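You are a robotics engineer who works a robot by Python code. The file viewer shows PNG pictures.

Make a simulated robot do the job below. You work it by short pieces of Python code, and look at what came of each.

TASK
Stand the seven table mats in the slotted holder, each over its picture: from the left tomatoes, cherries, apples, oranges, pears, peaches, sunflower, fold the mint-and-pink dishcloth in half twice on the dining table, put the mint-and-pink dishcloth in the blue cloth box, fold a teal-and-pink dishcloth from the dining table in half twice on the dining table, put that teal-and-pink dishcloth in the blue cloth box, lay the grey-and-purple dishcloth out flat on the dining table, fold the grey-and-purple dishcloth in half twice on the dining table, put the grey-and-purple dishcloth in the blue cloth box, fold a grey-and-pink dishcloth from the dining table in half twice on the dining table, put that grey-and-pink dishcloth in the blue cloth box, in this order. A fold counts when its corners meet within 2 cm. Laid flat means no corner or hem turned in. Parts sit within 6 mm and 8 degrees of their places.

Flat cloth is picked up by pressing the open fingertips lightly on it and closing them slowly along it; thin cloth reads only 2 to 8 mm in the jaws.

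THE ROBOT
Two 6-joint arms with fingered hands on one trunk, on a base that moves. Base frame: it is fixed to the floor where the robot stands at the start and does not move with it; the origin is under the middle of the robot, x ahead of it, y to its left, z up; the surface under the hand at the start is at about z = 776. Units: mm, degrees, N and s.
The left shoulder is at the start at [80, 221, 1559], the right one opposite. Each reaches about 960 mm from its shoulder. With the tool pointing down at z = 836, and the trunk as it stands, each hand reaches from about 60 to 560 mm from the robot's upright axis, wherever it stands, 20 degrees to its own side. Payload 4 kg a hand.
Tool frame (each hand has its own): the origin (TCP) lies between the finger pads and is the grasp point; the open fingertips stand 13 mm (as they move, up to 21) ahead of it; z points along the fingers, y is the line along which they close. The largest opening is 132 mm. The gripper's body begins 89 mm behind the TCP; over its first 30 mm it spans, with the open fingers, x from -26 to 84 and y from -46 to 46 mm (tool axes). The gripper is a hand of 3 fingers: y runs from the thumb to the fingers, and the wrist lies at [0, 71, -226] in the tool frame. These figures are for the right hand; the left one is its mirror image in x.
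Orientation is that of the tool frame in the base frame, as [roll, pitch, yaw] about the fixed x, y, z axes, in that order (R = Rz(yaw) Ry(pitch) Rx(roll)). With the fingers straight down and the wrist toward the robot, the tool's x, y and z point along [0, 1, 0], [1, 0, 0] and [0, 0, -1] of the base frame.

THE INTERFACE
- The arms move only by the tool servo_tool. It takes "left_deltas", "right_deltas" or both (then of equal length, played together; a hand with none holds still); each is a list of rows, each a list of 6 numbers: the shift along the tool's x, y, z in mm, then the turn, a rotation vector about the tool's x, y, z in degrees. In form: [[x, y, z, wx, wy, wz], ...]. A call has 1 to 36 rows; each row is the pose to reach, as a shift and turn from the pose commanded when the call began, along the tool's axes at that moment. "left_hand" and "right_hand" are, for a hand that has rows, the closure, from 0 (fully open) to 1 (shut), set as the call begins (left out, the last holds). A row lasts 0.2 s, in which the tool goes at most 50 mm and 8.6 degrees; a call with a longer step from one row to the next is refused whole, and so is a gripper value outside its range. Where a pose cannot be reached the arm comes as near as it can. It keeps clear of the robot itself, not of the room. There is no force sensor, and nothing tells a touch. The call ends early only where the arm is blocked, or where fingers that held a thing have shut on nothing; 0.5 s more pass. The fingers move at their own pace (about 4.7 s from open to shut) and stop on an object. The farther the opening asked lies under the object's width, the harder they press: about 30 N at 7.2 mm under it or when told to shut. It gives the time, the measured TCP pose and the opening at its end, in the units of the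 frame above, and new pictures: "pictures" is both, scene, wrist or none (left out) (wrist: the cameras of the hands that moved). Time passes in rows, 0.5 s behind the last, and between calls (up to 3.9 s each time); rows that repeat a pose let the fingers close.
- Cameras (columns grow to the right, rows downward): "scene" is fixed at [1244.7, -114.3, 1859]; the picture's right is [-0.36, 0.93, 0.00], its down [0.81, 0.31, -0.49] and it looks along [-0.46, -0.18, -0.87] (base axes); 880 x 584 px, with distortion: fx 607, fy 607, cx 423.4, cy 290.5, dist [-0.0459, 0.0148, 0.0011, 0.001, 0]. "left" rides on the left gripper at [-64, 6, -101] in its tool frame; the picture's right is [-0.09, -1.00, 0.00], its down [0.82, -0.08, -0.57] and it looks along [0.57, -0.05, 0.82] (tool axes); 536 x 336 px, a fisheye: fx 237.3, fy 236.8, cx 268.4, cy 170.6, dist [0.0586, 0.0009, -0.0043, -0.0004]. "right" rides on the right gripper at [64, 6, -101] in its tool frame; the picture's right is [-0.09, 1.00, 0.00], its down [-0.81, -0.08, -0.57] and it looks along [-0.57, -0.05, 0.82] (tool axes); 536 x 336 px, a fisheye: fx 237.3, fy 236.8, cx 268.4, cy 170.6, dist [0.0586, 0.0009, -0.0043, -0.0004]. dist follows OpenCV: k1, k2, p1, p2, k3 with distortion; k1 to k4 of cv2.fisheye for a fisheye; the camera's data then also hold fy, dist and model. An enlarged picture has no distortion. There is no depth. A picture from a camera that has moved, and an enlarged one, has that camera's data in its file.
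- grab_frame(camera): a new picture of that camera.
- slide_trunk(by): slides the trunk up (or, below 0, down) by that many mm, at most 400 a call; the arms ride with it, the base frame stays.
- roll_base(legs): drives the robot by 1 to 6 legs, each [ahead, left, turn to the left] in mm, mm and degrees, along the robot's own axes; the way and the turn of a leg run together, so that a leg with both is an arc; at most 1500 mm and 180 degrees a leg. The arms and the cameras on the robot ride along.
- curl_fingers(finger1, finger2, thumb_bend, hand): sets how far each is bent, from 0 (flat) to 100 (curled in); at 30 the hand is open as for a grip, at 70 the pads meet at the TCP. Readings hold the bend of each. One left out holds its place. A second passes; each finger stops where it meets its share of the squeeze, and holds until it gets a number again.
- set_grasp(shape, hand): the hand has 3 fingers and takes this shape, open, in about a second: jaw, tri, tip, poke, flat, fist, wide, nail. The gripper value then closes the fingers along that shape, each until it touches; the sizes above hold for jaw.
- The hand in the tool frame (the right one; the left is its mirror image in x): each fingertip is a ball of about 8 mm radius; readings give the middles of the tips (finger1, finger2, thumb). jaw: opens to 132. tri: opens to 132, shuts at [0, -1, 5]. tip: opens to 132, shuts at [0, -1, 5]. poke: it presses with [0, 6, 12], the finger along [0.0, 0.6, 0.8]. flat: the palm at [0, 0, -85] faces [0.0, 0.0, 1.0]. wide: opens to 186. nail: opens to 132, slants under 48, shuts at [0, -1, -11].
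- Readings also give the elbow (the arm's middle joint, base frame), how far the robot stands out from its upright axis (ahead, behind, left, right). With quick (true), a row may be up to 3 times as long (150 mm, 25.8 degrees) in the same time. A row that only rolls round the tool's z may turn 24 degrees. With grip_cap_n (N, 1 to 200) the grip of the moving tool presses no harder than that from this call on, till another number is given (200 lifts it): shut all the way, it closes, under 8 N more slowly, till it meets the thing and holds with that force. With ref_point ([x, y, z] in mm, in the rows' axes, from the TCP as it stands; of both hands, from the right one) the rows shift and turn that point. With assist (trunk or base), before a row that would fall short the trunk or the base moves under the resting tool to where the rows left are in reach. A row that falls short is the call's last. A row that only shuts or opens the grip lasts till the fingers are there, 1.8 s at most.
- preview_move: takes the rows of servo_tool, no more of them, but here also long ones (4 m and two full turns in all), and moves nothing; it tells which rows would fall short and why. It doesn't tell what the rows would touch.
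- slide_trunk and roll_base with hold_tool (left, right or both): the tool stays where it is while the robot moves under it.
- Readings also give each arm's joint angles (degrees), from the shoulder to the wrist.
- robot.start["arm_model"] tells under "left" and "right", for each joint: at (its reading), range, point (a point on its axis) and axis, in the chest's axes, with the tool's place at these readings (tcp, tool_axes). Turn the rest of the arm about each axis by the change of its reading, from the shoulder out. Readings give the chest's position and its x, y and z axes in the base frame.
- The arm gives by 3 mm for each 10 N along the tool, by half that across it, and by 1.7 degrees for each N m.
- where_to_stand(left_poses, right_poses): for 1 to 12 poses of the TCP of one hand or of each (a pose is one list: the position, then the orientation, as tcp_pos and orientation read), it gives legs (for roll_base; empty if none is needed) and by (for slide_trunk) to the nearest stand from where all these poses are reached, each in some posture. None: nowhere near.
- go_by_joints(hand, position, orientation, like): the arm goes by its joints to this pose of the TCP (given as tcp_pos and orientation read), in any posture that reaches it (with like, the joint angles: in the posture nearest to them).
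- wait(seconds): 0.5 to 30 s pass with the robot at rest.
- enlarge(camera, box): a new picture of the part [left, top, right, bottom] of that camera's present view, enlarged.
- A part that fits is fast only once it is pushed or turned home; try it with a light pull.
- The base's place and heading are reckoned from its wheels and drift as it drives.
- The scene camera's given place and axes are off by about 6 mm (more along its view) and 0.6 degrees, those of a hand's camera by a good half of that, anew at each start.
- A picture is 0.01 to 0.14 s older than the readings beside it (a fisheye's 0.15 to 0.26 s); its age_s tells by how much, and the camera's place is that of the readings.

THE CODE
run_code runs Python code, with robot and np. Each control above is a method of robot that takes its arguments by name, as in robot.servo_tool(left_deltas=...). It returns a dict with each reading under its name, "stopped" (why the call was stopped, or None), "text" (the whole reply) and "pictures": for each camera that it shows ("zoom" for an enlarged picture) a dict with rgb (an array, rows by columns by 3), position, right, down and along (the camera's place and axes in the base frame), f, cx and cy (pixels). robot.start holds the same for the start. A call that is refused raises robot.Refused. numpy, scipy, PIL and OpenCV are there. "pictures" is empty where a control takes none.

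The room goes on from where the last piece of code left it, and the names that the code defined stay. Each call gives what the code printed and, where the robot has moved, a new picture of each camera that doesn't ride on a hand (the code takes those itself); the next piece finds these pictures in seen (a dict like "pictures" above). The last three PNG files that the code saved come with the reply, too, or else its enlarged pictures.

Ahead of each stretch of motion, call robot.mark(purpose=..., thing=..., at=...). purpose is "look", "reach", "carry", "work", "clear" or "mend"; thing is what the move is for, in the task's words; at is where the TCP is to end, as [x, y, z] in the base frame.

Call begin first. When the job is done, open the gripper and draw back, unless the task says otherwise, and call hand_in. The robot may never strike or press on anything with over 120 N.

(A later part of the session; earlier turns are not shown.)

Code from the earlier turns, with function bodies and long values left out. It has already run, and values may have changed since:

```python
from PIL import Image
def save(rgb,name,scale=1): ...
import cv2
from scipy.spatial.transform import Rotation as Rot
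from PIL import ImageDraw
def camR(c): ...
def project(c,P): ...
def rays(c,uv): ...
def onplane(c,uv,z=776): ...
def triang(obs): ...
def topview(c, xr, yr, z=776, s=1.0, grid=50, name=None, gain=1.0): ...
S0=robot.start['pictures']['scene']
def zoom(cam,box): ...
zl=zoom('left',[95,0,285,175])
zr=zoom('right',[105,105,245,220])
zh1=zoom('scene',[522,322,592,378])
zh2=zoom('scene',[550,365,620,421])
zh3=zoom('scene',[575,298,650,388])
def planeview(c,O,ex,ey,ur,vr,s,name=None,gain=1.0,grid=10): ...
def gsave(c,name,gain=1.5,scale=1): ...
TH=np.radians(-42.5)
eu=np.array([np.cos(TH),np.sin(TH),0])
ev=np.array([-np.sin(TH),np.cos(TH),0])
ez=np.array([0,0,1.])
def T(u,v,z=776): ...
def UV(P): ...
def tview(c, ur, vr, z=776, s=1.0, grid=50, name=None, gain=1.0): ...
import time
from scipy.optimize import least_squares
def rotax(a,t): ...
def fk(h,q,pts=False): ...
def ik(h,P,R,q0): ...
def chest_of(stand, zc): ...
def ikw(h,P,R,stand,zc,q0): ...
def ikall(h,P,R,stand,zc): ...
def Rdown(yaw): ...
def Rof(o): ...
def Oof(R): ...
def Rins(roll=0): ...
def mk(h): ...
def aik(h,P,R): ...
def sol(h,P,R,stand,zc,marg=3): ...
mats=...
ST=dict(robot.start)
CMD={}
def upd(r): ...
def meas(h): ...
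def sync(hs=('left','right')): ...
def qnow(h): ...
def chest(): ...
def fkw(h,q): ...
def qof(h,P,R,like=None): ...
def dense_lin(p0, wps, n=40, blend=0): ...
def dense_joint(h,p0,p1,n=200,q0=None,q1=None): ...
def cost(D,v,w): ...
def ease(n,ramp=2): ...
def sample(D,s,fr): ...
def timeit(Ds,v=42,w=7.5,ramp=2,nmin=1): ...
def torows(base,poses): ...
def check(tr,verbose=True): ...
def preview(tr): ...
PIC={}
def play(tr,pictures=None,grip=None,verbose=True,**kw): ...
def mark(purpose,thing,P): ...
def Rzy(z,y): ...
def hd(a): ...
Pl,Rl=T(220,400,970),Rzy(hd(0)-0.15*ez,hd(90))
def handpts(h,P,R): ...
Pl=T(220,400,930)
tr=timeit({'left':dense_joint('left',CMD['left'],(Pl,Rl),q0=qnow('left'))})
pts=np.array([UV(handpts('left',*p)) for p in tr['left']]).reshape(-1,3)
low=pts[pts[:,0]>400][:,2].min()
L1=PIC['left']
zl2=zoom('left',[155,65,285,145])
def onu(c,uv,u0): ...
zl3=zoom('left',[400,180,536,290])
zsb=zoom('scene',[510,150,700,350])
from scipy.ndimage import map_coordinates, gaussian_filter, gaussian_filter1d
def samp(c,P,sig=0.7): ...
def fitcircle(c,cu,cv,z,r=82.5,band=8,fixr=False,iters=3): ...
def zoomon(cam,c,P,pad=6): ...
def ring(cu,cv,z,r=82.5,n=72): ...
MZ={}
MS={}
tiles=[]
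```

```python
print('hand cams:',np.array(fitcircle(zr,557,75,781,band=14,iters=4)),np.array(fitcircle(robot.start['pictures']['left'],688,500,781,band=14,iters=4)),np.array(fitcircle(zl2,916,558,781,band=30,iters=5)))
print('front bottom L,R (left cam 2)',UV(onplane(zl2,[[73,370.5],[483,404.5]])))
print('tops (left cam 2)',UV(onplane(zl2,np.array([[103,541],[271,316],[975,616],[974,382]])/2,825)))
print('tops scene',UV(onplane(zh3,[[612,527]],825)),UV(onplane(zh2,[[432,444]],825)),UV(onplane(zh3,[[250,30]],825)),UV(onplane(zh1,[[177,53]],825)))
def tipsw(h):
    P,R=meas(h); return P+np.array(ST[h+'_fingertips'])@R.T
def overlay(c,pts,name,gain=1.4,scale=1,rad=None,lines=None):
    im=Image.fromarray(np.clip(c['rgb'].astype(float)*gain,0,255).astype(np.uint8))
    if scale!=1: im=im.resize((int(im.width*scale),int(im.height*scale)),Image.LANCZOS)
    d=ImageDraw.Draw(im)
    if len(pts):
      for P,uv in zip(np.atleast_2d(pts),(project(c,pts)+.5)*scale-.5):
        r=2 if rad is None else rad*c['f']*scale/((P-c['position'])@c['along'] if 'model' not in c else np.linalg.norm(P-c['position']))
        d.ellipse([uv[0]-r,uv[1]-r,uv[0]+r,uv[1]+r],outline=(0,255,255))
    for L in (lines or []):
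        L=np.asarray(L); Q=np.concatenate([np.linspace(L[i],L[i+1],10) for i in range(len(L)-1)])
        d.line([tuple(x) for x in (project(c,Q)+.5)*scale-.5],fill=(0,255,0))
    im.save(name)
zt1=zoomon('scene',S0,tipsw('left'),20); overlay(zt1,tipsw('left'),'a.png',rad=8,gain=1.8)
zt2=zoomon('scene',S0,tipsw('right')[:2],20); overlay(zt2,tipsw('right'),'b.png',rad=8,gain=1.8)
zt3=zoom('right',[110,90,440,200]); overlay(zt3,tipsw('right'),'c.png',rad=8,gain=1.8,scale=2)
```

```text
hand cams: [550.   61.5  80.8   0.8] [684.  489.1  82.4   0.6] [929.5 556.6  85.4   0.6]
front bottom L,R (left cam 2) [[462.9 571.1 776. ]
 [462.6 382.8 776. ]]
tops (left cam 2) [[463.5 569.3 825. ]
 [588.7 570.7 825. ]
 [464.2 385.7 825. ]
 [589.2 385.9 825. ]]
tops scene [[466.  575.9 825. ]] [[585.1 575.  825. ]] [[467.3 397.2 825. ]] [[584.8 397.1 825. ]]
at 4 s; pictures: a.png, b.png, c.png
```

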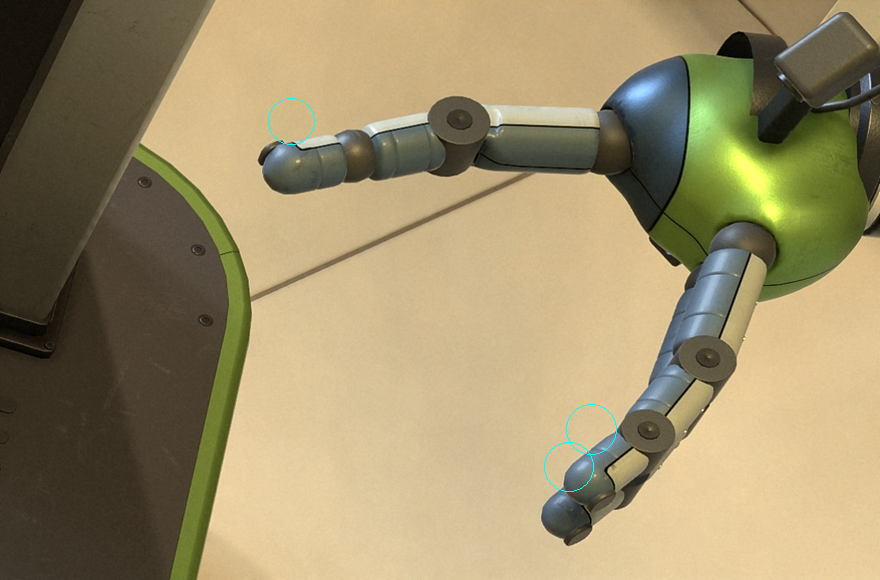

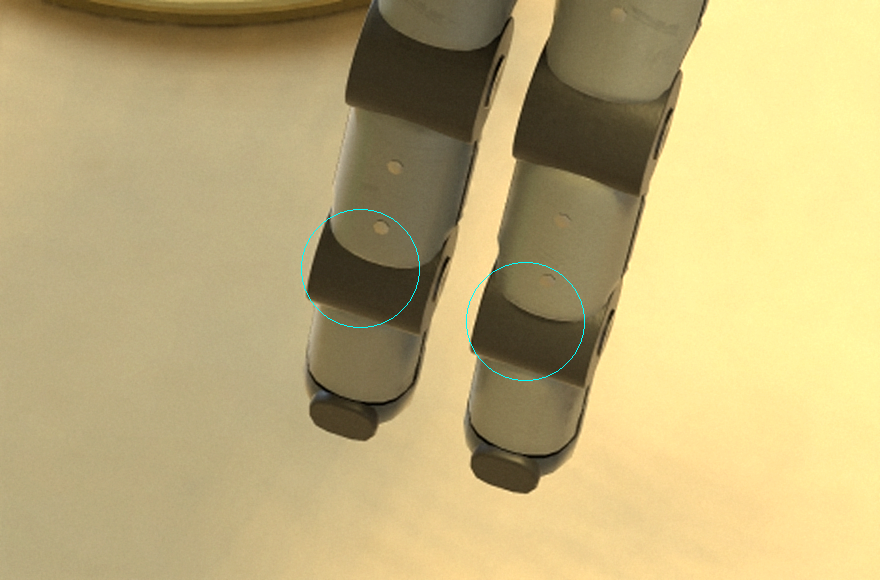

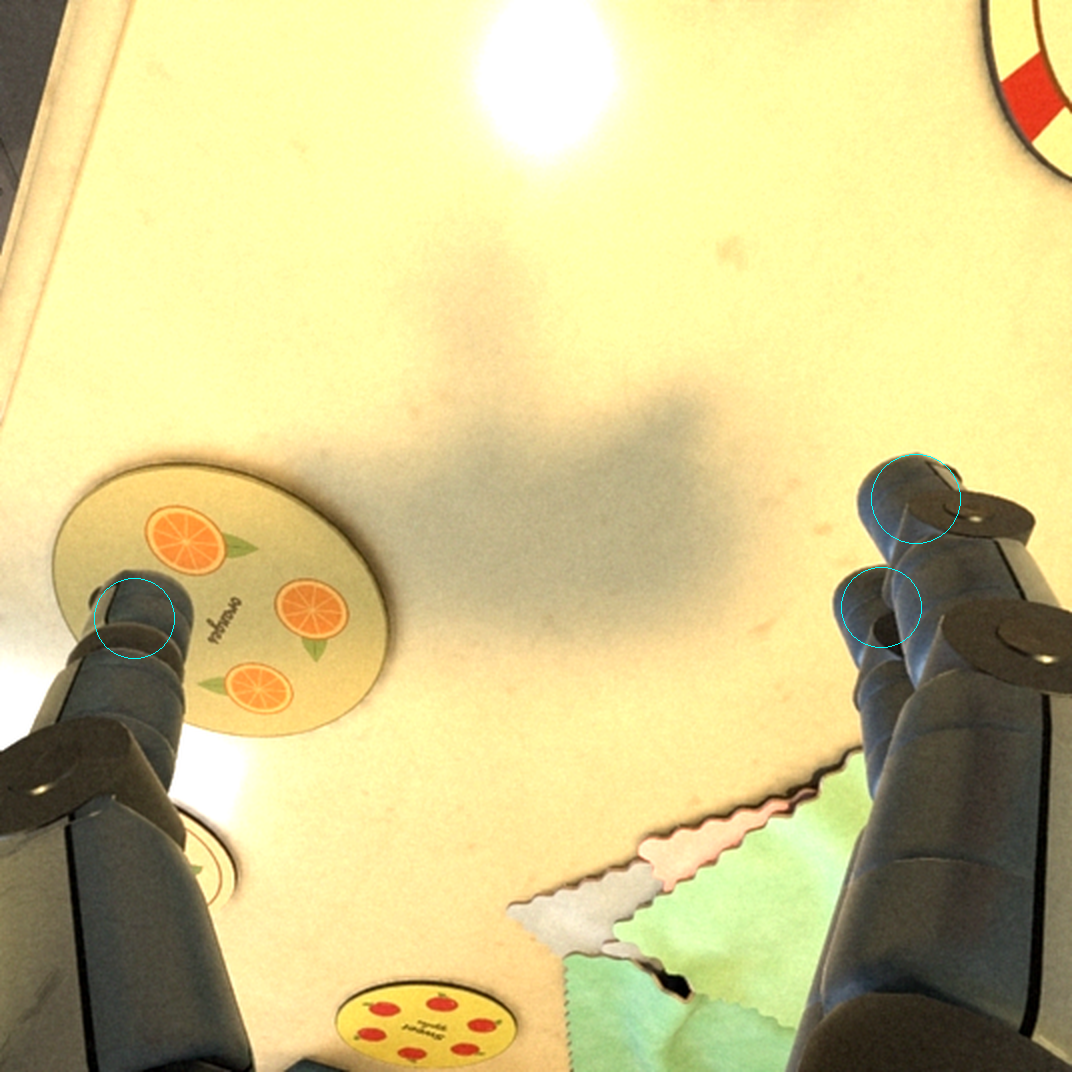

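```python
COR={'scene':np.zeros(6),'left':np.zeros(6),'right':np.zeros(6)}
def cor(c,name,x=None):
    x=COR[name] if x is None else x
    M=camR(c); U_,_,V_=np.linalg.svd(M); M=U_@V_
    d=dict(c); d['position']=np.asarray(c['position'])+M.T@x[:3]
    M2=Rot.from_rotvec(np.radians(x[3:])).as_matrix()@M
    d['right'],d['down'],d['along']=M2; return d
OBS=[]  # (camname, cam, key or 3D, uv, sigma in mm across the ray)
tl=tipsw('left'); trr=tipsw('right')
print(UV(tl),project(zt1,tl),project(zt2,trr),project(zt3,trr)*2)
L0=robot.start['pictures']['left']; R0c=robot.start['pictures']['right']
OBS+=[('scene',zt1,tl[2],(287,168),1),('scene',zt1,tl[0],(590,480),1),('scene',zt1,tl[1],(566,516),1),('scene',zt2,trr[0],(521,421),1),('scene',zt2,trr[1],(362,368),1)]
OBS+=[('right',zt3,trr[2],(146/2,613/2),.7),('right',zt3,trr[0],(908/2,502/2),.7),('right',zt3,trr[1],(876/2,606/2),.7)]
def addmat(name,c,n,f,z=781,s=1): OBS.append((name,c,n,project(c,T(f[0],f[1],z))[0],s))
for n in ('oranges','cherries','tomatoes'): addmat('scene',MZ[n],n,MS[n])
addmat('right',zr,'oranges',(550,61.5)); addmat('left',L0,'cherries',(684,489.1),s=1.5); addmat('left',zl2,'tomatoes',(929.5,556.6),s=1.5)
for k,uv in zip(('hFL','hBL','hFR','hBR'),np.array([[103,541],[271,316],[975,616],[974,382]])/2): OBS.append(('left',zl2,k,uv,.7))
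OBS+=[('scene',zh3,'hFL',(612,527),1),('scene',zh2,'hBL',(432,444),.7),('scene',zh3,'hFR',(250,30),1),('scene',zh1,'hBR',(177,53),.7)]
OBS+=[('left',zl,'hFR',(494,296),1),('left',zl,'hBR',(308,95),1)]
HZ={'hFL':49,'hBL':49,'hFR':49,'hBR':49}
def bundle(verbose=True):
    global PTS,ZT
    keys=sorted({o[2] for o in OBS if isinstance(o[2],str)})
    x0=np.r_[np.zeros(18),0,np.concatenate([onplane(next(o[1] for o in OBS if isinstance(o[2],str) and o[2]==k),next(o[3] for o in OBS if isinstance(o[2],str) and o[2]==k),776+HZ.get(k,5))[0][:2] for k in keys])]
    ci={'scene':0,'left':6,'right':12}
    def f(x):
        r=[]
        for nm,c,p,uv,s in OBS:
            cc=cor(c,nm,x[ci[nm]:ci[nm]+6])
            if isinstance(p,str): i=keys.index(p); P=np.r_[x[19+2*i:21+2*i],776+x[18]+HZ.get(p,5)]
            else: P=p
            r+=list(np.cross(rays(cc,uv)[0],P-cc['position'])/s)
        r+=list(x[0:6]/[4,4,7,.4,.4,.4])+list(x[6:12]/[2,2,3,.25,.25,.25])+list(x[12:18]/[2,2,3,.25,.25,.25])+[(x[18]-ZPRI[0])/ZPRI[1]]
        return np.array(r)
    s=least_squares(f,x0,loss='soft_l1',f_scale=2); x=s.x
    for nm,i in ci.items(): COR[nm]=x[i:i+6]
    ZT=776+x[18]; PTS={k:np.r_[x[19+2*i:21+2*i],ZT+HZ.get(k,5)] for i,k in enumerate(keys)}
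    if verbose:
        print({k:np.round(v,2).tolist() for k,v in COR.items()},ZT)
        print({k:UV(v) for k,v in PTS.items()})
        print('res',np.linalg.norm(s.fun[:3*len(OBS)].reshape(-1,3),axis=1))
ZPRI=(0,1.0)
bundle()
for n in mats:
    f=fitcircle(cor(MZ[n],'scene'),MS[n][0]-5,MS[n][1]-12,781,r=81.5,band=10); print(n,np.array(f))
overlay(cor(zl,'left'),[PTS[k] for k in HZ],'a.png',scale=2)
```

```text
[[223.1 472.8 943. ]
 [219.6 473.4 919.2]
 [219.8 324.2 931. ]] [[591.6 429.7]
 [568.7 466.9]
 [291.6 121.5]] [[ 525.6  321.5]
 [ 360.5  268.2]
 [ 768.9 -534.2]] [[915.4 498.3]
 [880.9 606.7]
 [134.3 617.9]]
{'scene': [0.05, -3.09, -1.15, -0.52, -0.01, 0.26], 'left': [1.69, 3.44, 1.85, 0.25, -0.14, -0.06], 'right': [-0.47, 0.39, -2.97, 0.01, 0.07, 0.13]} 774.9246197431963
{'cherries': array([678.7, 489.8, 779.9]), 'hBL': array([575.6, 562.9, 823.9]), 'hBR': array([575. , 382.9, 823.9]), 'hFL': array([455.1, 562.8, 823.9]), 'hFR': array([457.5, 382.4, 823.9]), 'oranges': array([548.3,  58.1, 779.9]), 'tomatoes': array([908. , 548.4, 779.9])}
res [1.  0.5 0.2 0.4 0.3 0.6 0.5 0.1 0.3 0.5 0.1 0.3 0.8 0.2 0.3 0.3 1.7 0.8 0.3 0.1 1.  0.5 7.5 1.1]
tomatoes [908.1 548.7  82.3   0.9]
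cherries [679.1 489.5  82.2   0.8]
apples [ 878.  -259.6   82.1    0.7]
oranges [547.9  58.9  81.7   0.6]
pears [ 569.3 -176.6   77.3    0.5]
peaches [ 591.2 -403.6   81.9    0.9]
sunflower [1146.  -397.9   83.8    0.7]
at 4 s; pictures: a.png
```

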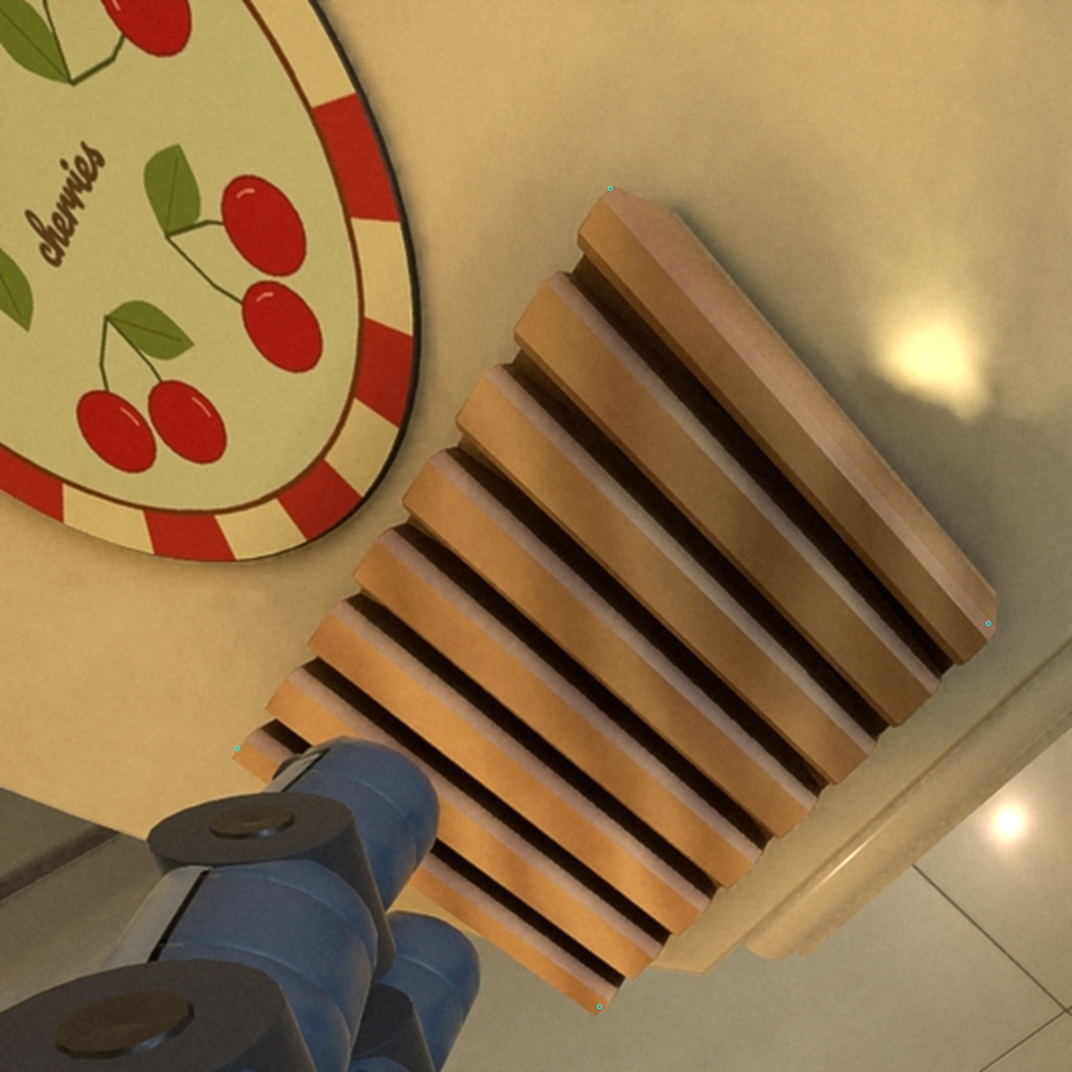

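```python
OBS=OBS[:-2]+[('left',zl,'hFR',(986/2,641/2),1),('left',zl,'hBR',(610/2,187/2),1),('left',zl,'hFL',(596/2,1015/2),1),('left',zl,'hBL',(233/2,758/2),1)]
bundle()
zt4=zoom('left',[100,100,160,180]); overlay(cor(zt4,'left'),tipsw('left'),'a.png',rad=8.3,gain=1.5,scale=1.5)
zt5=zoom('left',[365,135,425,195]); overlay(cor(zt5,'left'),tipsw('left'),'b.png',rad=8.3,gain=1.5,scale=1.5)
print(project(cor(zt4,'left'),tl)*1.5,project(cor(zt5,'left'),tl)*1.5)
```

```text
{'scene': [-0.46, -3.4, -0.93, -0.5, -0.04, 0.26], 'left': [0.49, 1.27, 2.24, 0.25, -0.2, -0.0], 'right': [-0.51, 0.37, -2.93, 0.03, 0.04, 0.14]} 776.5380872157695
{'cherries': array([679. , 489.8, 781.5]), 'hBL': array([576. , 563.4, 825.5]), 'hBR': array([576.1, 383.6, 825.5]), 'hFL': array([455.8, 563.3, 825.5]), 'hFR': array([457. , 384.1, 825.5]), 'oranges': array([548.7,  59.5, 781.5]), 'tomatoes': array([907.9, 548.9, 781.5])}
res [0.8 0.7 0.3 0.3 0.5 0.6 0.6 0.1 0.1 0.1 0.  0.1 0.2 0.1 0.3 0.2 0.4 0.8 0.2 0.3 0.8 0.6 0.9 1.5 0.2 0.3]
[[ 422.8  271.6]
 [ 522.1  629.3]
 [2900.7  666.5]] [[-2643.4   -69.8]
 [-2521.7   368.4]
 [  392.1   414. ]]
at 4 s; pictures: a.png, b.png
```

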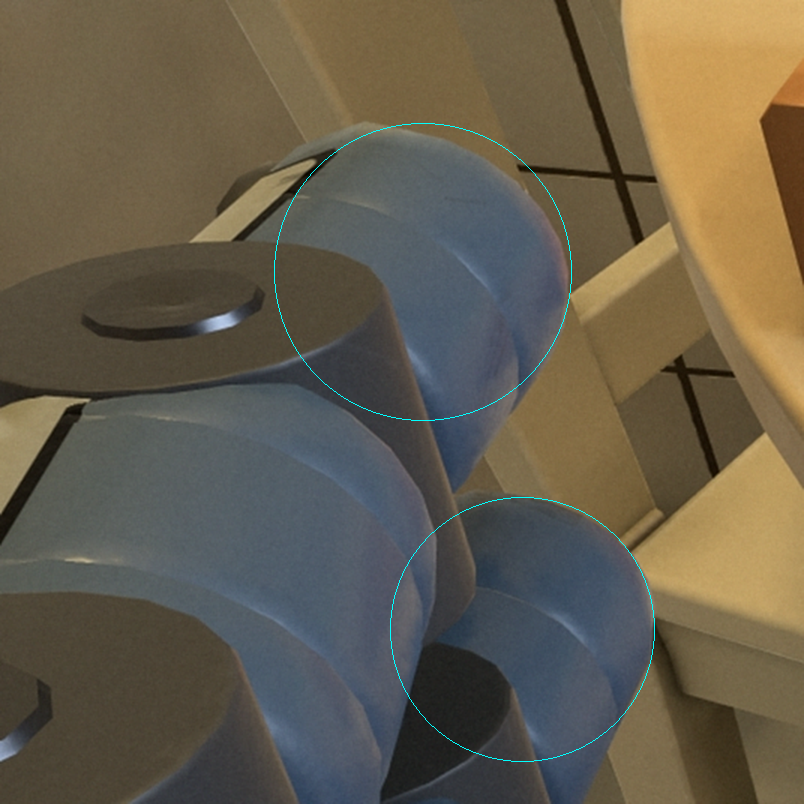

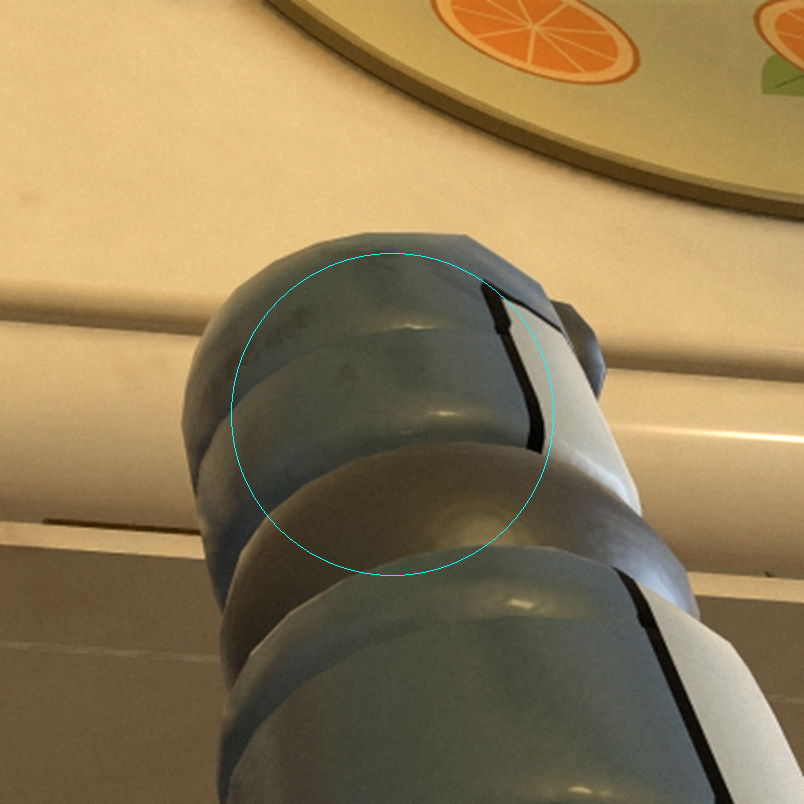

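```python
mats={'tomatoes':(908,548.8),'cherries':(679,489.7),'apples':(878,-259.6),'oranges':(548.3,59),'pears':(569.5,-179.5),'peaches':(591.2,-403.6),'sunflower':(1146,-398)}
HU,HV=516.2,473.6
slotv=[HV+(3-k)*24.9 for k in range(7)]
def baseclear(st):
    out=1e9
    for leg in ((540,505),(540,-425),(666,460)):
        d=np.array(leg,float)-st[:2]; a=np.radians(st[2]); x=d[0]*np.cos(a)+d[1]*np.sin(a); y=-d[0]*np.sin(a)+d[1]*np.cos(a)
        q=np.maximum(np.abs([x,y])-(275-120),0); out=min(out,np.linalg.norm(q)-120-30)
    a=np.radians(st[2]); col=410-(st[0]-30*np.cos(a)+135*abs(np.sin(a)))
    return min(out,col)
def score(k,n,st,zc,yaws):
    qi=sol('right',T(HU,slotv[k],867),Rins(10),st,zc,5); qj=sol('right',T(HU,slotv[k],930),Rins(10),st,zc,5)
    if qi is None or qj is None: return None
    best=None
    for y in yaws:
        q=sol('right',T(*mats[n],775),Rdown(y),st,zc,4); q2=sol('right',T(*mats[n],835),Rdown(y),st,zc,2)
        if q is None or q2 is None: continue
        c=np.abs(q-qi).max()
        if best is None or c<best[0]: best=(round(c),y)
    return best
names=list(mats)
def search(ks,zcs,us,vs,hs,yawsets={}):
    res=[]
    for zc in zcs:
      for su in us:
        for sv in vs:
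          for h_ in hs:
            st=(su,sv,h_)
            if baseclear(st)<40: continue
            sc=[]
            for k in ks:
                s=score(k,names[k],st,zc,yawsets.get(k,range(-120,121,15)))
                if s is None: break
                sc.append(s)
            else: res.append((sum(s[0] for s in sc),zc,st,sc,round(baseclear(st))))
    res.sort(key=lambda r:r[0]); return res
t0=time.time()
for r in search([0,1],(1340,1400),(150,190,230),(200,250,300,350),(20,35,50,65),{1:[-120,-105,-90,-75,-60,60,75,90,105]})[:8]: print(r)
print()
for r in search([2,3,4,5],(1340,1400),(150,200,250),(-50,0,50,100),(0,15,30,45))[:8]: print(r)
print()
for r in search([6],(1280,1340,1400),(280,320,350),(-150,-100,-50,0),(0,15,30,45))[:8]: print(r)
print(time.time()-t0)
```

```text
(203, 1340, (190, 250, 65), [(79, -30), (124, -60)], 81)
(207, 1340, (230, 250, 50), [(79, -30), (128, -60)], 90)
(213, 1340, (190, 300, 50), [(90, -45), (123, -60)], 77)
(213, 1340, (230, 200, 65), [(83, -30), (130, -60)], 70)
(214, 1340, (190, 200, 65), [(89, -45), (125, -60)], 110)
(217, 1340, (190, 350, 35), [(97, -60), (120, -60)], 71)
(218, 1400, (230, 250, 65), [(87, -30), (131, -60)], 58)
(219, 1340, (150, 250, 65), [(99, -60), (120, -60)], 107)

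(404, 1400, (150, 0, 45), [(81, -75), (104, -45), (100, -105), (119, 90)], 186)
(404, 1400, (150, 50, 45), [(84, -90), (103, -60), (103, -120), (114, 90)], 186)
(404, 1400, (200, 100, 30), [(85, -75), (103, -60), (102, -120), (114, 90)], 168)
(416, 1340, (200, 100, 15), [(86, -90), (106, -60), (108, -120), (116, 90)], 165)
(416, 1400, (200, 50, 30), [(95, -90), (104, -45), (98, -105), (119, 90)], 168)
(416, 1400, (200, 50, 45), [(92, -90), (93, -45), (116, 120), (115, 90)], 136)
(417, 1400, (250, 100, 15), [(93, -90), (102, -45), (105, -120), (117, 90)], 131)
(419, 1400, (150, 100, 45), [(88, -105), (102, -75), (117, 105), (112, 90)], 186)

(94, 1280, (320, -150, 30), [(94, -105)], 43)
(96, 1280, (280, -150, 45), [(96, -120)], 56)
(98, 1280, (320, -100, 30), [(98, -120)], 48)
(103, 1280, (350, -100, 15), [(103, -120)], 54)
(117, 1280, (350, -50, 15), [(117, 120)], 54)
(119, 1280, (320, -50, 30), [(119, 105)], 48)
(119, 1280, (320, 0, 30), [(119, 105)], 48)
(120, 1280, (280, -100, 30), [(120, 120)], 88)
1.7783241271972656
at 4 s; pictures: none, as the robot has not moved
```

```python
for r in search([0,1],(1380,1420,1460,1500),(150,190,230,270),(200,250,300,350),(20,35,50,65),{1:[-120,-105,-90,-75,-60,-45,60,75,90,105,120]})[:8]: print(r)
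print()
for r in search([2,3,4,5],(1400,1440,1480,1520),(150,200,250,300),(-50,0,50,100,150,200),(0,15,30,45))[:8]: print(r)
print()
for r in search([3,4,5],(1400,1440,1480,1520),(150,200,250,300),(-50,0,50,100,150,200),(0,15,30,45))[:8]: print(r)
print()
for r in search([1,2,3,4,5],(1400,1440,1480,1520),(150,200,250,300),(-50,0,50,100,150,200),(0,15,30,45),{1:[-120,-105,-90,-75,-60,-45,60,75,90,105,120]})[:8]: print(r)
```

```text
(202, 1380, (230, 300, 50), [(84, -30), (118, -45)], 51)
(206, 1380, (230, 250, 65), [(87, -30), (119, -45)], 58)
(208, 1380, (190, 250, 65), [(93, -45), (115, -45)], 81)
(210, 1380, (230, 250, 50), [(92, -45), (118, -45)], 90)
(211, 1380, (270, 250, 50), [(88, -30), (123, -45)], 56)
(217, 1380, (190, 300, 50), [(103, -60), (114, -45)], 77)
(217, 1380, (230, 200, 65), [(97, -45), (120, -45)], 70)
(218, 1380, (190, 200, 65), [(102, -60), (116, -45)], 110)

(404, 1400, (150, 0, 45), [(81, -75), (104, -45), (100, -105), (119, 90)], 186)
(404, 1400, (150, 50, 45), [(84, -90), (103, -60), (103, -120), (114, 90)], 186)
(404, 1400, (200, 100, 30), [(85, -75), (103, -60), (102, -120), (114, 90)], 168)
(404, 1400, (250, 150, 15), [(87, -90), (100, -60), (104, -120), (113, 90)], 95)
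(406, 1440, (250, 100, 15), [(85, -75), (108, -45), (100, -105), (113, 105)], 131)
(409, 1440, (300, 150, 0), [(91, -90), (102, -45), (99, -105), (117, 105)], 67)
(410, 1440, (250, 200, 15), [(102, -120), (93, -60), (104, -120), (111, 90)], 64)
(413, 1440, (250, 200, 30), [(101, -120), (87, -75), (112, 105), (113, 90)], 99)

(290, 1520, (200, 200, 30), [(88, -45), (99, -105), (103, 105)], 142)
(297, 1480, (150, 200, 30), [(94, -60), (97, -105), (106, 105)], 185)
(298, 1440, (150, 200, 30), [(99, -75), (103, -120), (96, -120)], 185)
(299, 1480, (150, 100, 45), [(92, -45), (97, -105), (110, 105)], 186)
(301, 1480, (200, 200, 30), [(89, -60), (101, -120), (111, 90)], 142)
(302, 1440, (150, 200, 15), [(110, -75), (102, -105), (90, -105)], 153)
(303, 1440, (200, 200, 0), [(105, -60), (106, -105), (92, -105)], 88)
(303, 1480, (200, 200, 15), [(102, -60), (100, -105), (101, -120)], 108)

(513, 1400, (250, 150, 15), [(109, -45), (87, -90), (100, -60), (104, -120), (113, 90)], 95)
(525, 1440, (250, 200, 15), [(115, -45), (102, -120), (93, -60), (104, -120), (111, 90)], 64)
(526, 1440, (200, 150, 30), [(112, -45), (104, -120), (95, -60), (103, -120), (112, 90)], 167)
(529, 1400, (200, 100, 30), [(125, -60), (85, -75), (103, -60), (102, -120), (114, 90)], 168)
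(530, 1400, (150, 100, 45), [(111, -45), (88, -105), (102, -75), (117, 105), (112, 90)], 186)
(530, 1400, (200, 50, 45), [(114, -45), (92, -90), (93, -45), (116, 120), (115, 90)], 136)
(530, 1400, (250, 200, 15), [(113, -45), (89, -105), (98, -75), (115, 105), (115, 90)], 64)
(534, 1400, (150, 200, 30), [(108, -45), (115, 120), (105, -90), (110, 105), (96, -120)], 185)
at 4 s; pictures: none, as the robot has not moved
```

```python
tview(cor(L0,'left'),(-1500,1300),(-600,2200),z=0,s=0.35,grid=250,name='a.png',gain=1.8);
tview(cor(L1,'left'),(-200,1400),(-1400,1600),z=0,s=0.4,grid=250,name='b.png',gain=1.5);
```

```text
at 4 s; pictures: a.png, b.png
```

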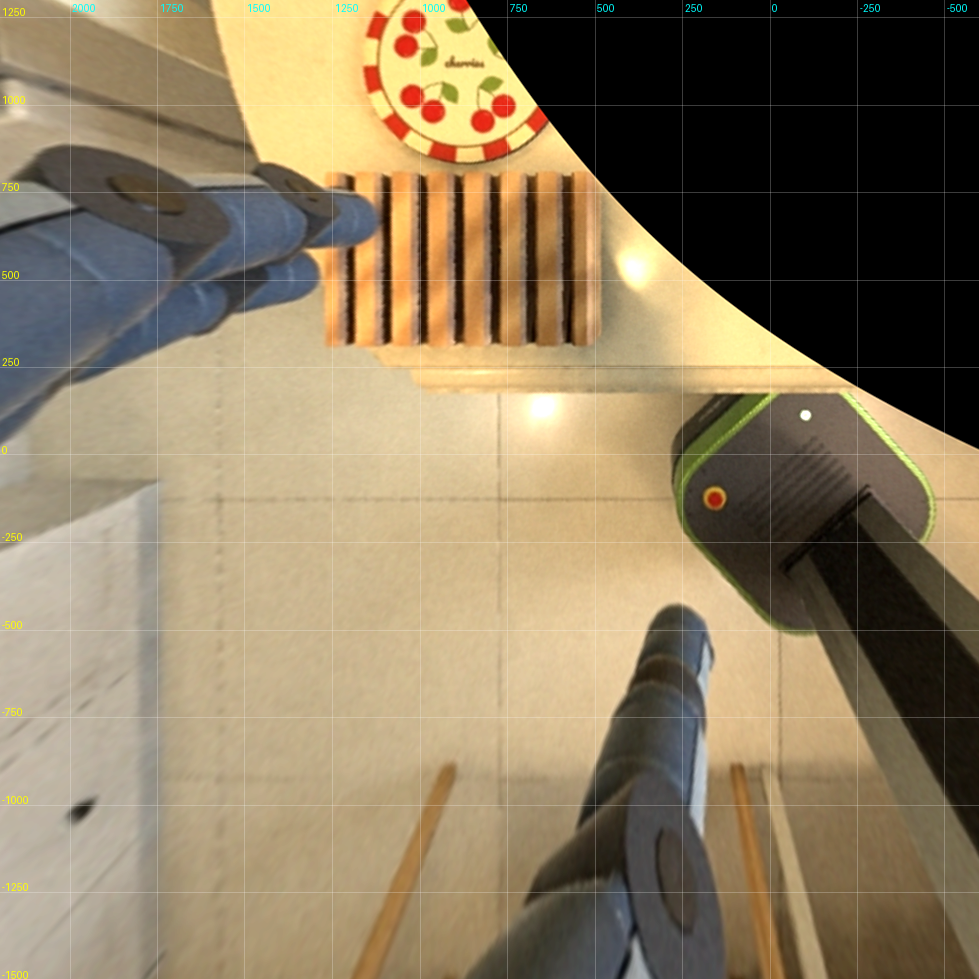

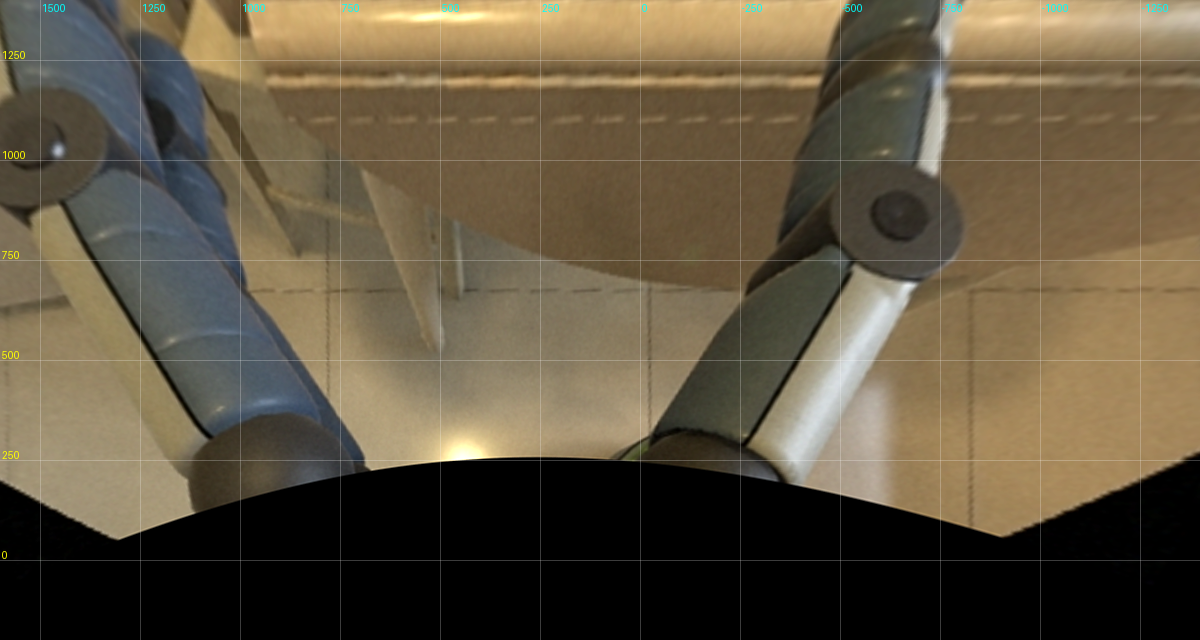

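```python
stA=(230,260,50); zc=1390
for n,ys in (('tomatoes',(-30,-45,-60,-75)),('cherries',(-60,-75,-90,-105,90))):
    for y in ys: print(n,y,sol('right',T(*mats[n],775),Rdown(y),stA,zc,0),sol('right',T(*mats[n],850),Rdown(y),stA,zc,0))
for k in (0,1): print([sol('right',T(HU,slotv[k],z),Rins(10),stA,zc,0) for z in (867,930)])
stB=(250,150,15)
for y in (-60,-75,-90,-105): print('B cherries',y,sol('right',T(*mats['cherries'],775),Rdown(y),stB,zc,0),sol('right',T(*mats['cherries'],850),Rdown(y),stB,zc,0))
print([sol('right',T(HU,slotv[1],z),Rins(10),stB,zc,0) for z in (867,930)])
```

```text
tomatoes -30 None [  17.2   43.3   41.3   36.1 -102.7   65.3]
tomatoes -45 None [ 17.7  38.6  49.8  39.4 -96.9  79.2]
tomatoes -60 [ 17.9  38.7  36.6  41.4 -77.5  82. ] [ 17.9  34.4  57.2  40.2 -89.8  92.6]
tomatoes -75 [ 17.6  33.4  46.1  40.7 -70.7  96.5] [ 17.6  30.7  63.4  38.5 -82.  106. ]
cherries -60 [  6.7  -2.2  96.   39.1 -84.4 102.7] [  6.7  -1.4 107.7  39.  -94.1 110.5]
cherries -75 [  5.6  -4.8  98.8  35.7 -74.7 115.7] [  5.6  -4.  110.5  34.4 -85.  123. ]
cherries -90 [  3.7  -7.  101.   29.3 -65.6 130.8] [  3.7  -6.2 112.7  27.3 -76.7 137.1]
cherries -105 [  1.1  -8.6 102.5  19.5 -58.2 148.9] [  1.1  -7.8 114.3  17.6 -70.1 153.3]
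cherries 90 None None
[array([  3.6, -22.5,  92.7,  86.2, -81.6, -26.7]), array([  3.6, -25.9, 106.2,  84.8, -82.4, -16.7])]
[array([  8.9, -24.8,  94.2,  84.5, -86.5, -28. ]), array([  8.9, -28.4, 107.6,  84. , -87.5, -18.2])]
B cherries -60 [-39.6  36.1  41.3  40.5 -64.6 100.8] [-39.6  32.6  60.1  37.1 -76.6 110.9]
B cherries -75 [-40.5  32.   48.5  35.6 -57.3 117.1] [-40.5  29.6  65.2  31.6 -69.2 125.9]
B cherries -90 [-42.   29.1  53.3  27.1 -50.4 135.5] [-42.   27.3  68.8  23.3 -62.8 142.5]
B cherries -105 [-43.7  27.4  56.   14.7 -45.4 157. ] [-43.7  25.9  71.   12.2 -58.5 161. ]
[array([-43.7,   7.3,  64. ,  89.9, -70.1, -25.3]), array([-43.7,   3.7,  79.5,  85.6, -70.5, -12.6])]
at 4 s; pictures: none, as the robot has not moved
```

```python
qR=sol('right',T(*mats['tomatoes'],860),Rdown(-60),stA,1385,0); print(qR)
qL=np.array([72,0,70,20,-85,0.])
sync()
Ds={'right':dense_joint('right',CMD['right'],fkw('right',qR),q0=qnow('right'),q1=qR),'left':dense_joint('left',CMD['left'],fkw('left',qL),q0=qnow('left'),q1=qL)}
tr=timeit(Ds); check(tr); preview(tr)
for h in tr: print(np.array([UV(p[0]) for p in tr[h]])[::3])
```

```text
[ 17.9  34.2  60.   40.2 -91.8  94.3]
right 18 rows; q end [ 17.9  34.2  60.   40.4 -91.5  94.2] min [   0.5   34.2   32.6    0.8 -113.     1.9] max [ 17.9  41.1  60.   40.4 -91.5  94.2] maxstep 5.9 elbow/wrist end [ 426.3   -8.3 1270.4  738.9  134.9 1257.8] low z [1270.4 1170. ]
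left 18 rows; q end [ 71.7  -0.2  70.   20.3 -84.9   0.1] min [  29.7   -5.7   63.4   20.3 -103.8  -30. ] max [ 71.7  -0.2  70.   70.9 -84.9   0.1] maxstep 3.7 elbow/wrist end [-107.1  250.2 1183.5 -233.   531.  1029.6] low z [1181.7  966.9]
every row is in reach
left fingertips at the last pose, as now bent (base frame): [[280.0, 630.0, 834.0], [258.0, 634.0, 826.0], [262.0, 494.0, 775.0]]
right fingertips at the last pose, as now bent (base frame): [[645.0, -407.0, 1028.0], [623.0, -398.0, 1028.0], [685.0, -263.0, 1030.0]]
[[ 596.3  242.9  943.4]
 [ 632.6  241.1  952. ]
 [ 665.8  232.5  965.8]
 [ 689.6  220.6  982.3]
 [ 704.1  209.3 1001.1]
 [ 711.   202.2 1023.7]]
[[ 212.3  406.2  926.8]
 [ 169.7  460.9  888.4]
 [ 103.6  514.9  853.5]
 [  24.8  556.   828.8]
 [ -62.4  582.4  813.9]
 [-153.8  593.6  808.3]]
at 4 s; pictures: scene
```

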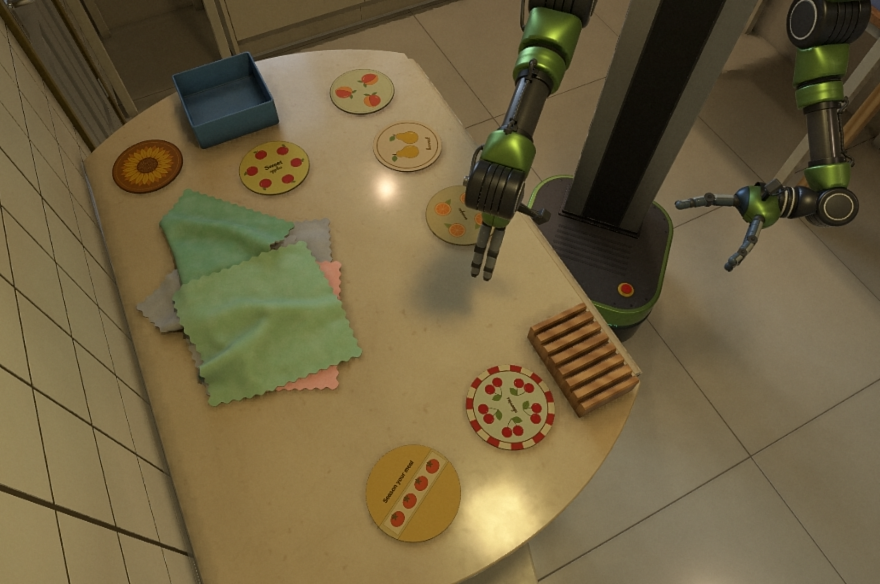

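```python
def standnow():
    x,y,h_=ST['robot x, y, heading']; p=UV([x,y,0]); return np.array([p[0],p[1],h_-np.degrees(TH)])
def goto(stand,**kw):
    x,y,h_=ST['robot x, y, heading']; tgt=T(stand[0],stand[1],0)[:2]-[x,y]; a=np.radians(h_); dh=stand[2]+np.degrees(TH)-h_
    # a leg with a turn is an arc: solve for the way along the robot's own axes
    w=np.radians(dh); loc=np.array([tgt[0]*np.cos(a)+tgt[1]*np.sin(a),-tgt[0]*np.sin(a)+tgt[1]*np.cos(a)])
    if abs(w)>1e-4:
        V=np.array([[np.sin(w),-(1-np.cos(w))],[1-np.cos(w),np.sin(w)]])/w; loc=np.linalg.solve(V,loc)
    r=upd(robot.roll_base(legs=[[float(loc[0]),float(loc[1]),float(dh)]],**kw)); sync(); PIC.update(r['pictures'])
    print('stand',standnow(),'stopped',r['stopped'],'t',ST['t']); return r
def trunk(z,**kw):
    r=upd(robot.slide_trunk(by=float(z-ST['chest position'][2]),**kw)); sync(); print('chest',ST['chest position'],r['stopped'],'t',ST['t']); return r
mark('reach','tomatoes table mat',T(*mats['tomatoes'],860))
r=upd(robot.set_grasp(shape='wide',hand='right')); print(ST['right_fingertips'],ST['right_gripper_width'],ST['right_bend'])
play(tr)
goto(stA)
print(UV(meas('right')[0]),UV(meas('left')[0]))
```

```text
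[[12.1, 99.7, -11.9], [-11.6, 99.8, -12.0], [0.6, -102.7, -14.0]] 183.6 [4.0, 4.0, 21.0]
right at [ 711.1  200.3 1033.2] err [-1.  -0.8  0.8] ang [-0.2  0.3 -0. ] w 183.6 t 10.1
left at [-184.3  592.3  806.7] err [ 0.4 -1.6 -1.8] ang [ 0.4 -0.  -0.1] w 132.0 t 10.1
stand [235.4 260.2  50.4] stopped None t 12.9
[ 909.1  552.7 1034.9] [-30.6 822.9 807.4]
at 13 s; pictures: scene
```

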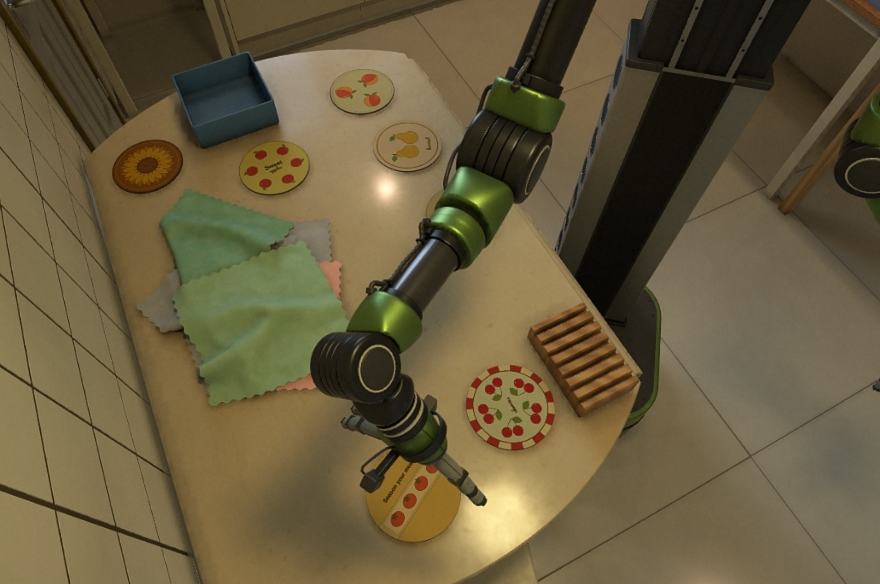

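```python
def grab(cam):
    r=robot.grab_frame(camera=cam); PIC[cam]=r['pictures'][cam]; return cor(PIC[cam],cam)
Ra=grab('right')
trunk(1385)
Rb=grab('right')
print(UV(meas('right')[0]),ST['right_orientation'],ST['right_fingertips'])
for c in (Ra,Rb):
    for z in (779,781,783): print(z,np.array(fitcircle(c,908,549,z,r=82,band=14,iters=4)))
f=fitcircle(Rb,908,549,781,r=82,band=14,iters=4)
overlay(Rb,tipsw('right'),'a.png',scale=2,rad=8,lines=[ring(f[0],f[1],781,f[2])],gain=1.2)
```

```text
chest [351.2, 36.4, 1385.2] None t 15.7
[910.2 554.1 860.3] [-180.0, -0.4, -12.3] [[12.0, 100.6, -11.3], [-11.4, 100.1, -11.6], [0.6, -102.7, -14.0]]
779 [902.  544.   82.8   0.7]
781 [902.4 544.2  82.3   0.7]
783 [902.7 544.4  81.9   0.8]
779 [904.7 545.4  82.5   1. ]
781 [905.3 545.8  81.6   1. ]
783 [906.  546.2  80.8   1. ]
at 16 s; pictures: scene, a.png
```

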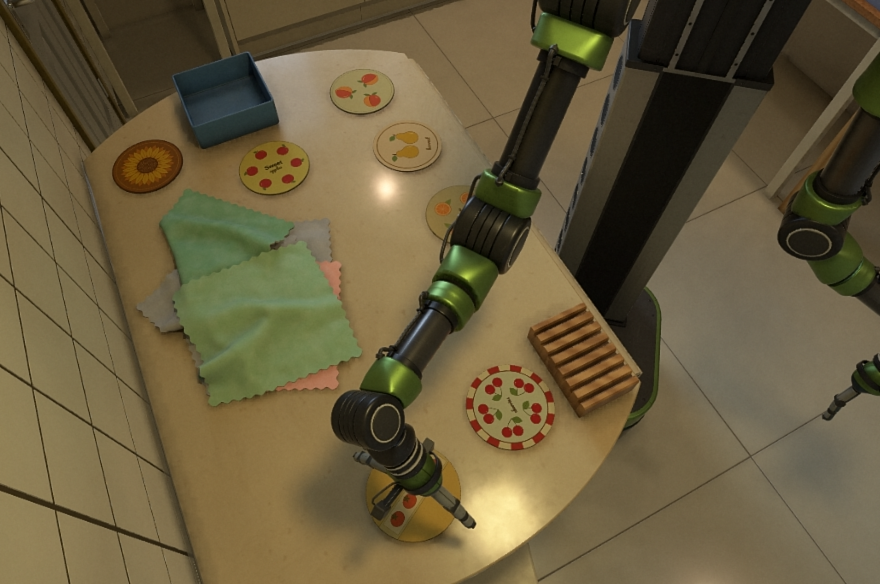

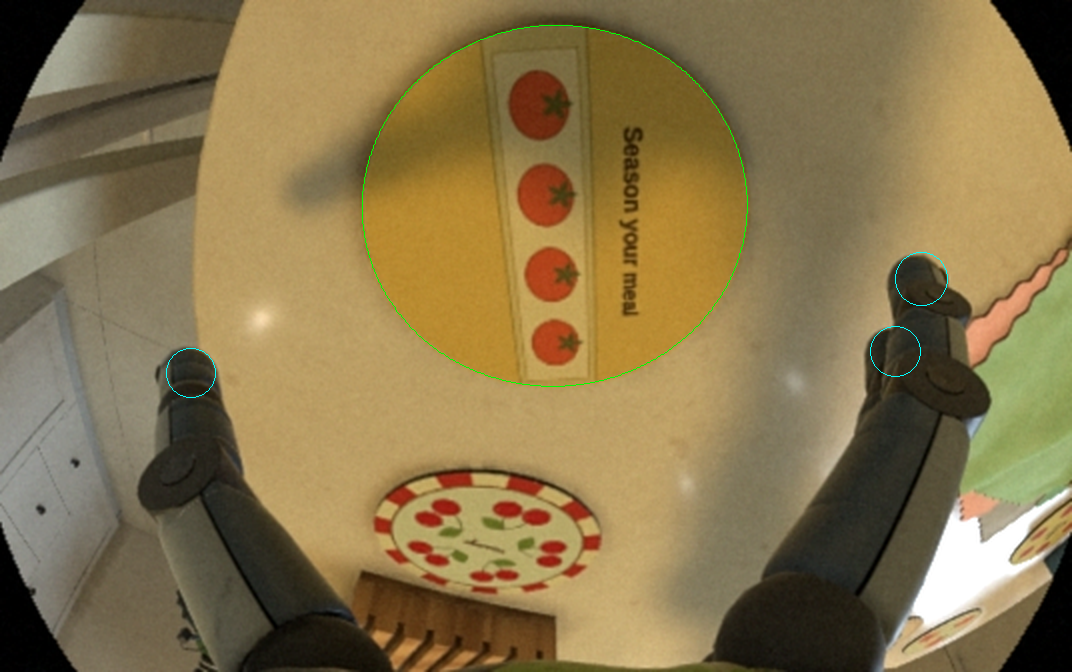

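```python
def lin(h,wps,v=42,w=7.5,blend=0,ramp=2,nmin=1,hold=0):
    tr=timeit({h:dense_lin(CMD[h],wps,blend=blend)},v,w,ramp,nmin)
    tr[h]+= [tr[h][-1]]*hold
    return tr
Rg=Rdown(-60)
Pg=T(905.5,546,787)+0.7*Rg[:,1]
mark('reach','tomatoes table mat',Pg-8*ez)
tr=lin('right',[(Pg,Rg)],v=20); check(tr)
play(tr,grip={'right':0.06})
print(ST['right_fingertips'],ST['right_bend'],UV(tipsw('right')))
Rc_=grab('right')
for z in (777,779,781): print(z,np.array(fitcircle(Rc_,905,546,z,r=82,band=6,iters=3)))
f=fitcircle(Rc_,905,546,780,r=82,band=6,iters=3)
overlay(Rc_,tipsw('right'),'a.png',scale=2,rad=8,lines=[ring(f[0],f[1],780,f[2])],gain=1.2)
```

```text
right 6 rows; q end [ 18.4  34.4  47.4  40.6 -82.5  86. ] min [ 17.9  33.5  47.4  40.2 -91.1  86. ] max [ 18.4  34.4  60.2  40.6 -82.5  93.7] maxstep 3.6 elbow/wrist end [ 657.8  308.8 1098.1  941.1  484.3 1012.6] low z [1094.3 1012.6]
right at [906.6 545.6 786.9] err [ 0.7  0.2 -0.1] ang [-0.   0.  -0.1] w 173.8 t 17.3
[[11.4, 96.4, -9.6], [-12.2, 95.7, -8.4], [-0.3, -96.0, -9.7]] [9.0, 9.0, 31.0] [[964.8 467.9 796.5]
 [944.  456.7 795.3]
 [858.2 628.5 796.6]]
777 [905.2 545.7  82.7   1. ]
779 [906.3 546.2  81.3   1. ]
781 [907.3 546.8  79.9   0.9]
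at 17 s; pictures: scene, a.png
```

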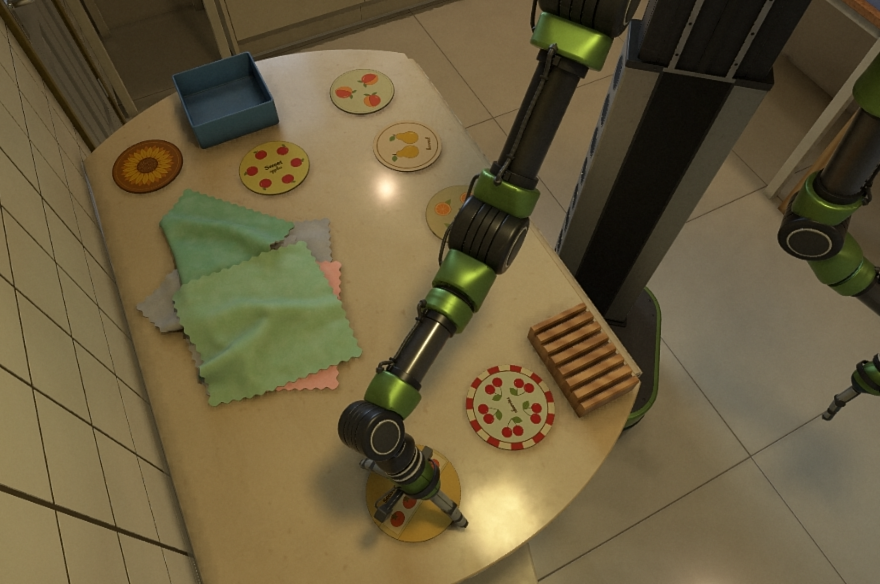

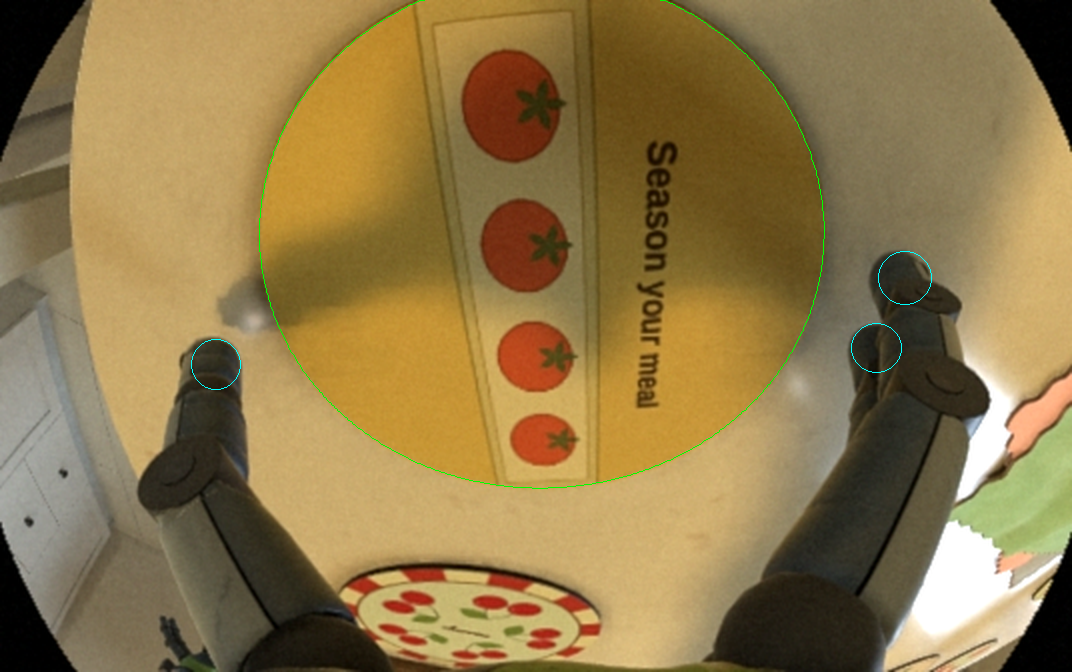

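```python
def status(h):
    tp=UV(tipsw(h)); print(h,'tips',np.array(ST[h+'_fingertips']).round(1).tolist(),'low z',tp[:,2]-[8,8,9],'bend',ST[h+'_bend'])
Pg=CMD['right'][0].copy(); Pg[2]=773.5; Pg+=-1.0*eu
play(lin('right',[(Pg,Rg)],v=5)); status('right')
Rd=grab('right'); save(Rd['rgb'],'a.png',2)
```

```text
right at [904.9 545.8 774.3] err [0.1 0.4 0.8] ang [ 0.   0.1 -0.1] w 173.8 t 18.6
right tips [[11.4, 96.4, -9.6], [-12.2, 95.7, -8.4], [-0.3, -96.0, -9.7]] low z [775.9 774.7 775. ] bend [9.0, 9.0, 31.0]
at 19 s; pictures: scene, a.png
```

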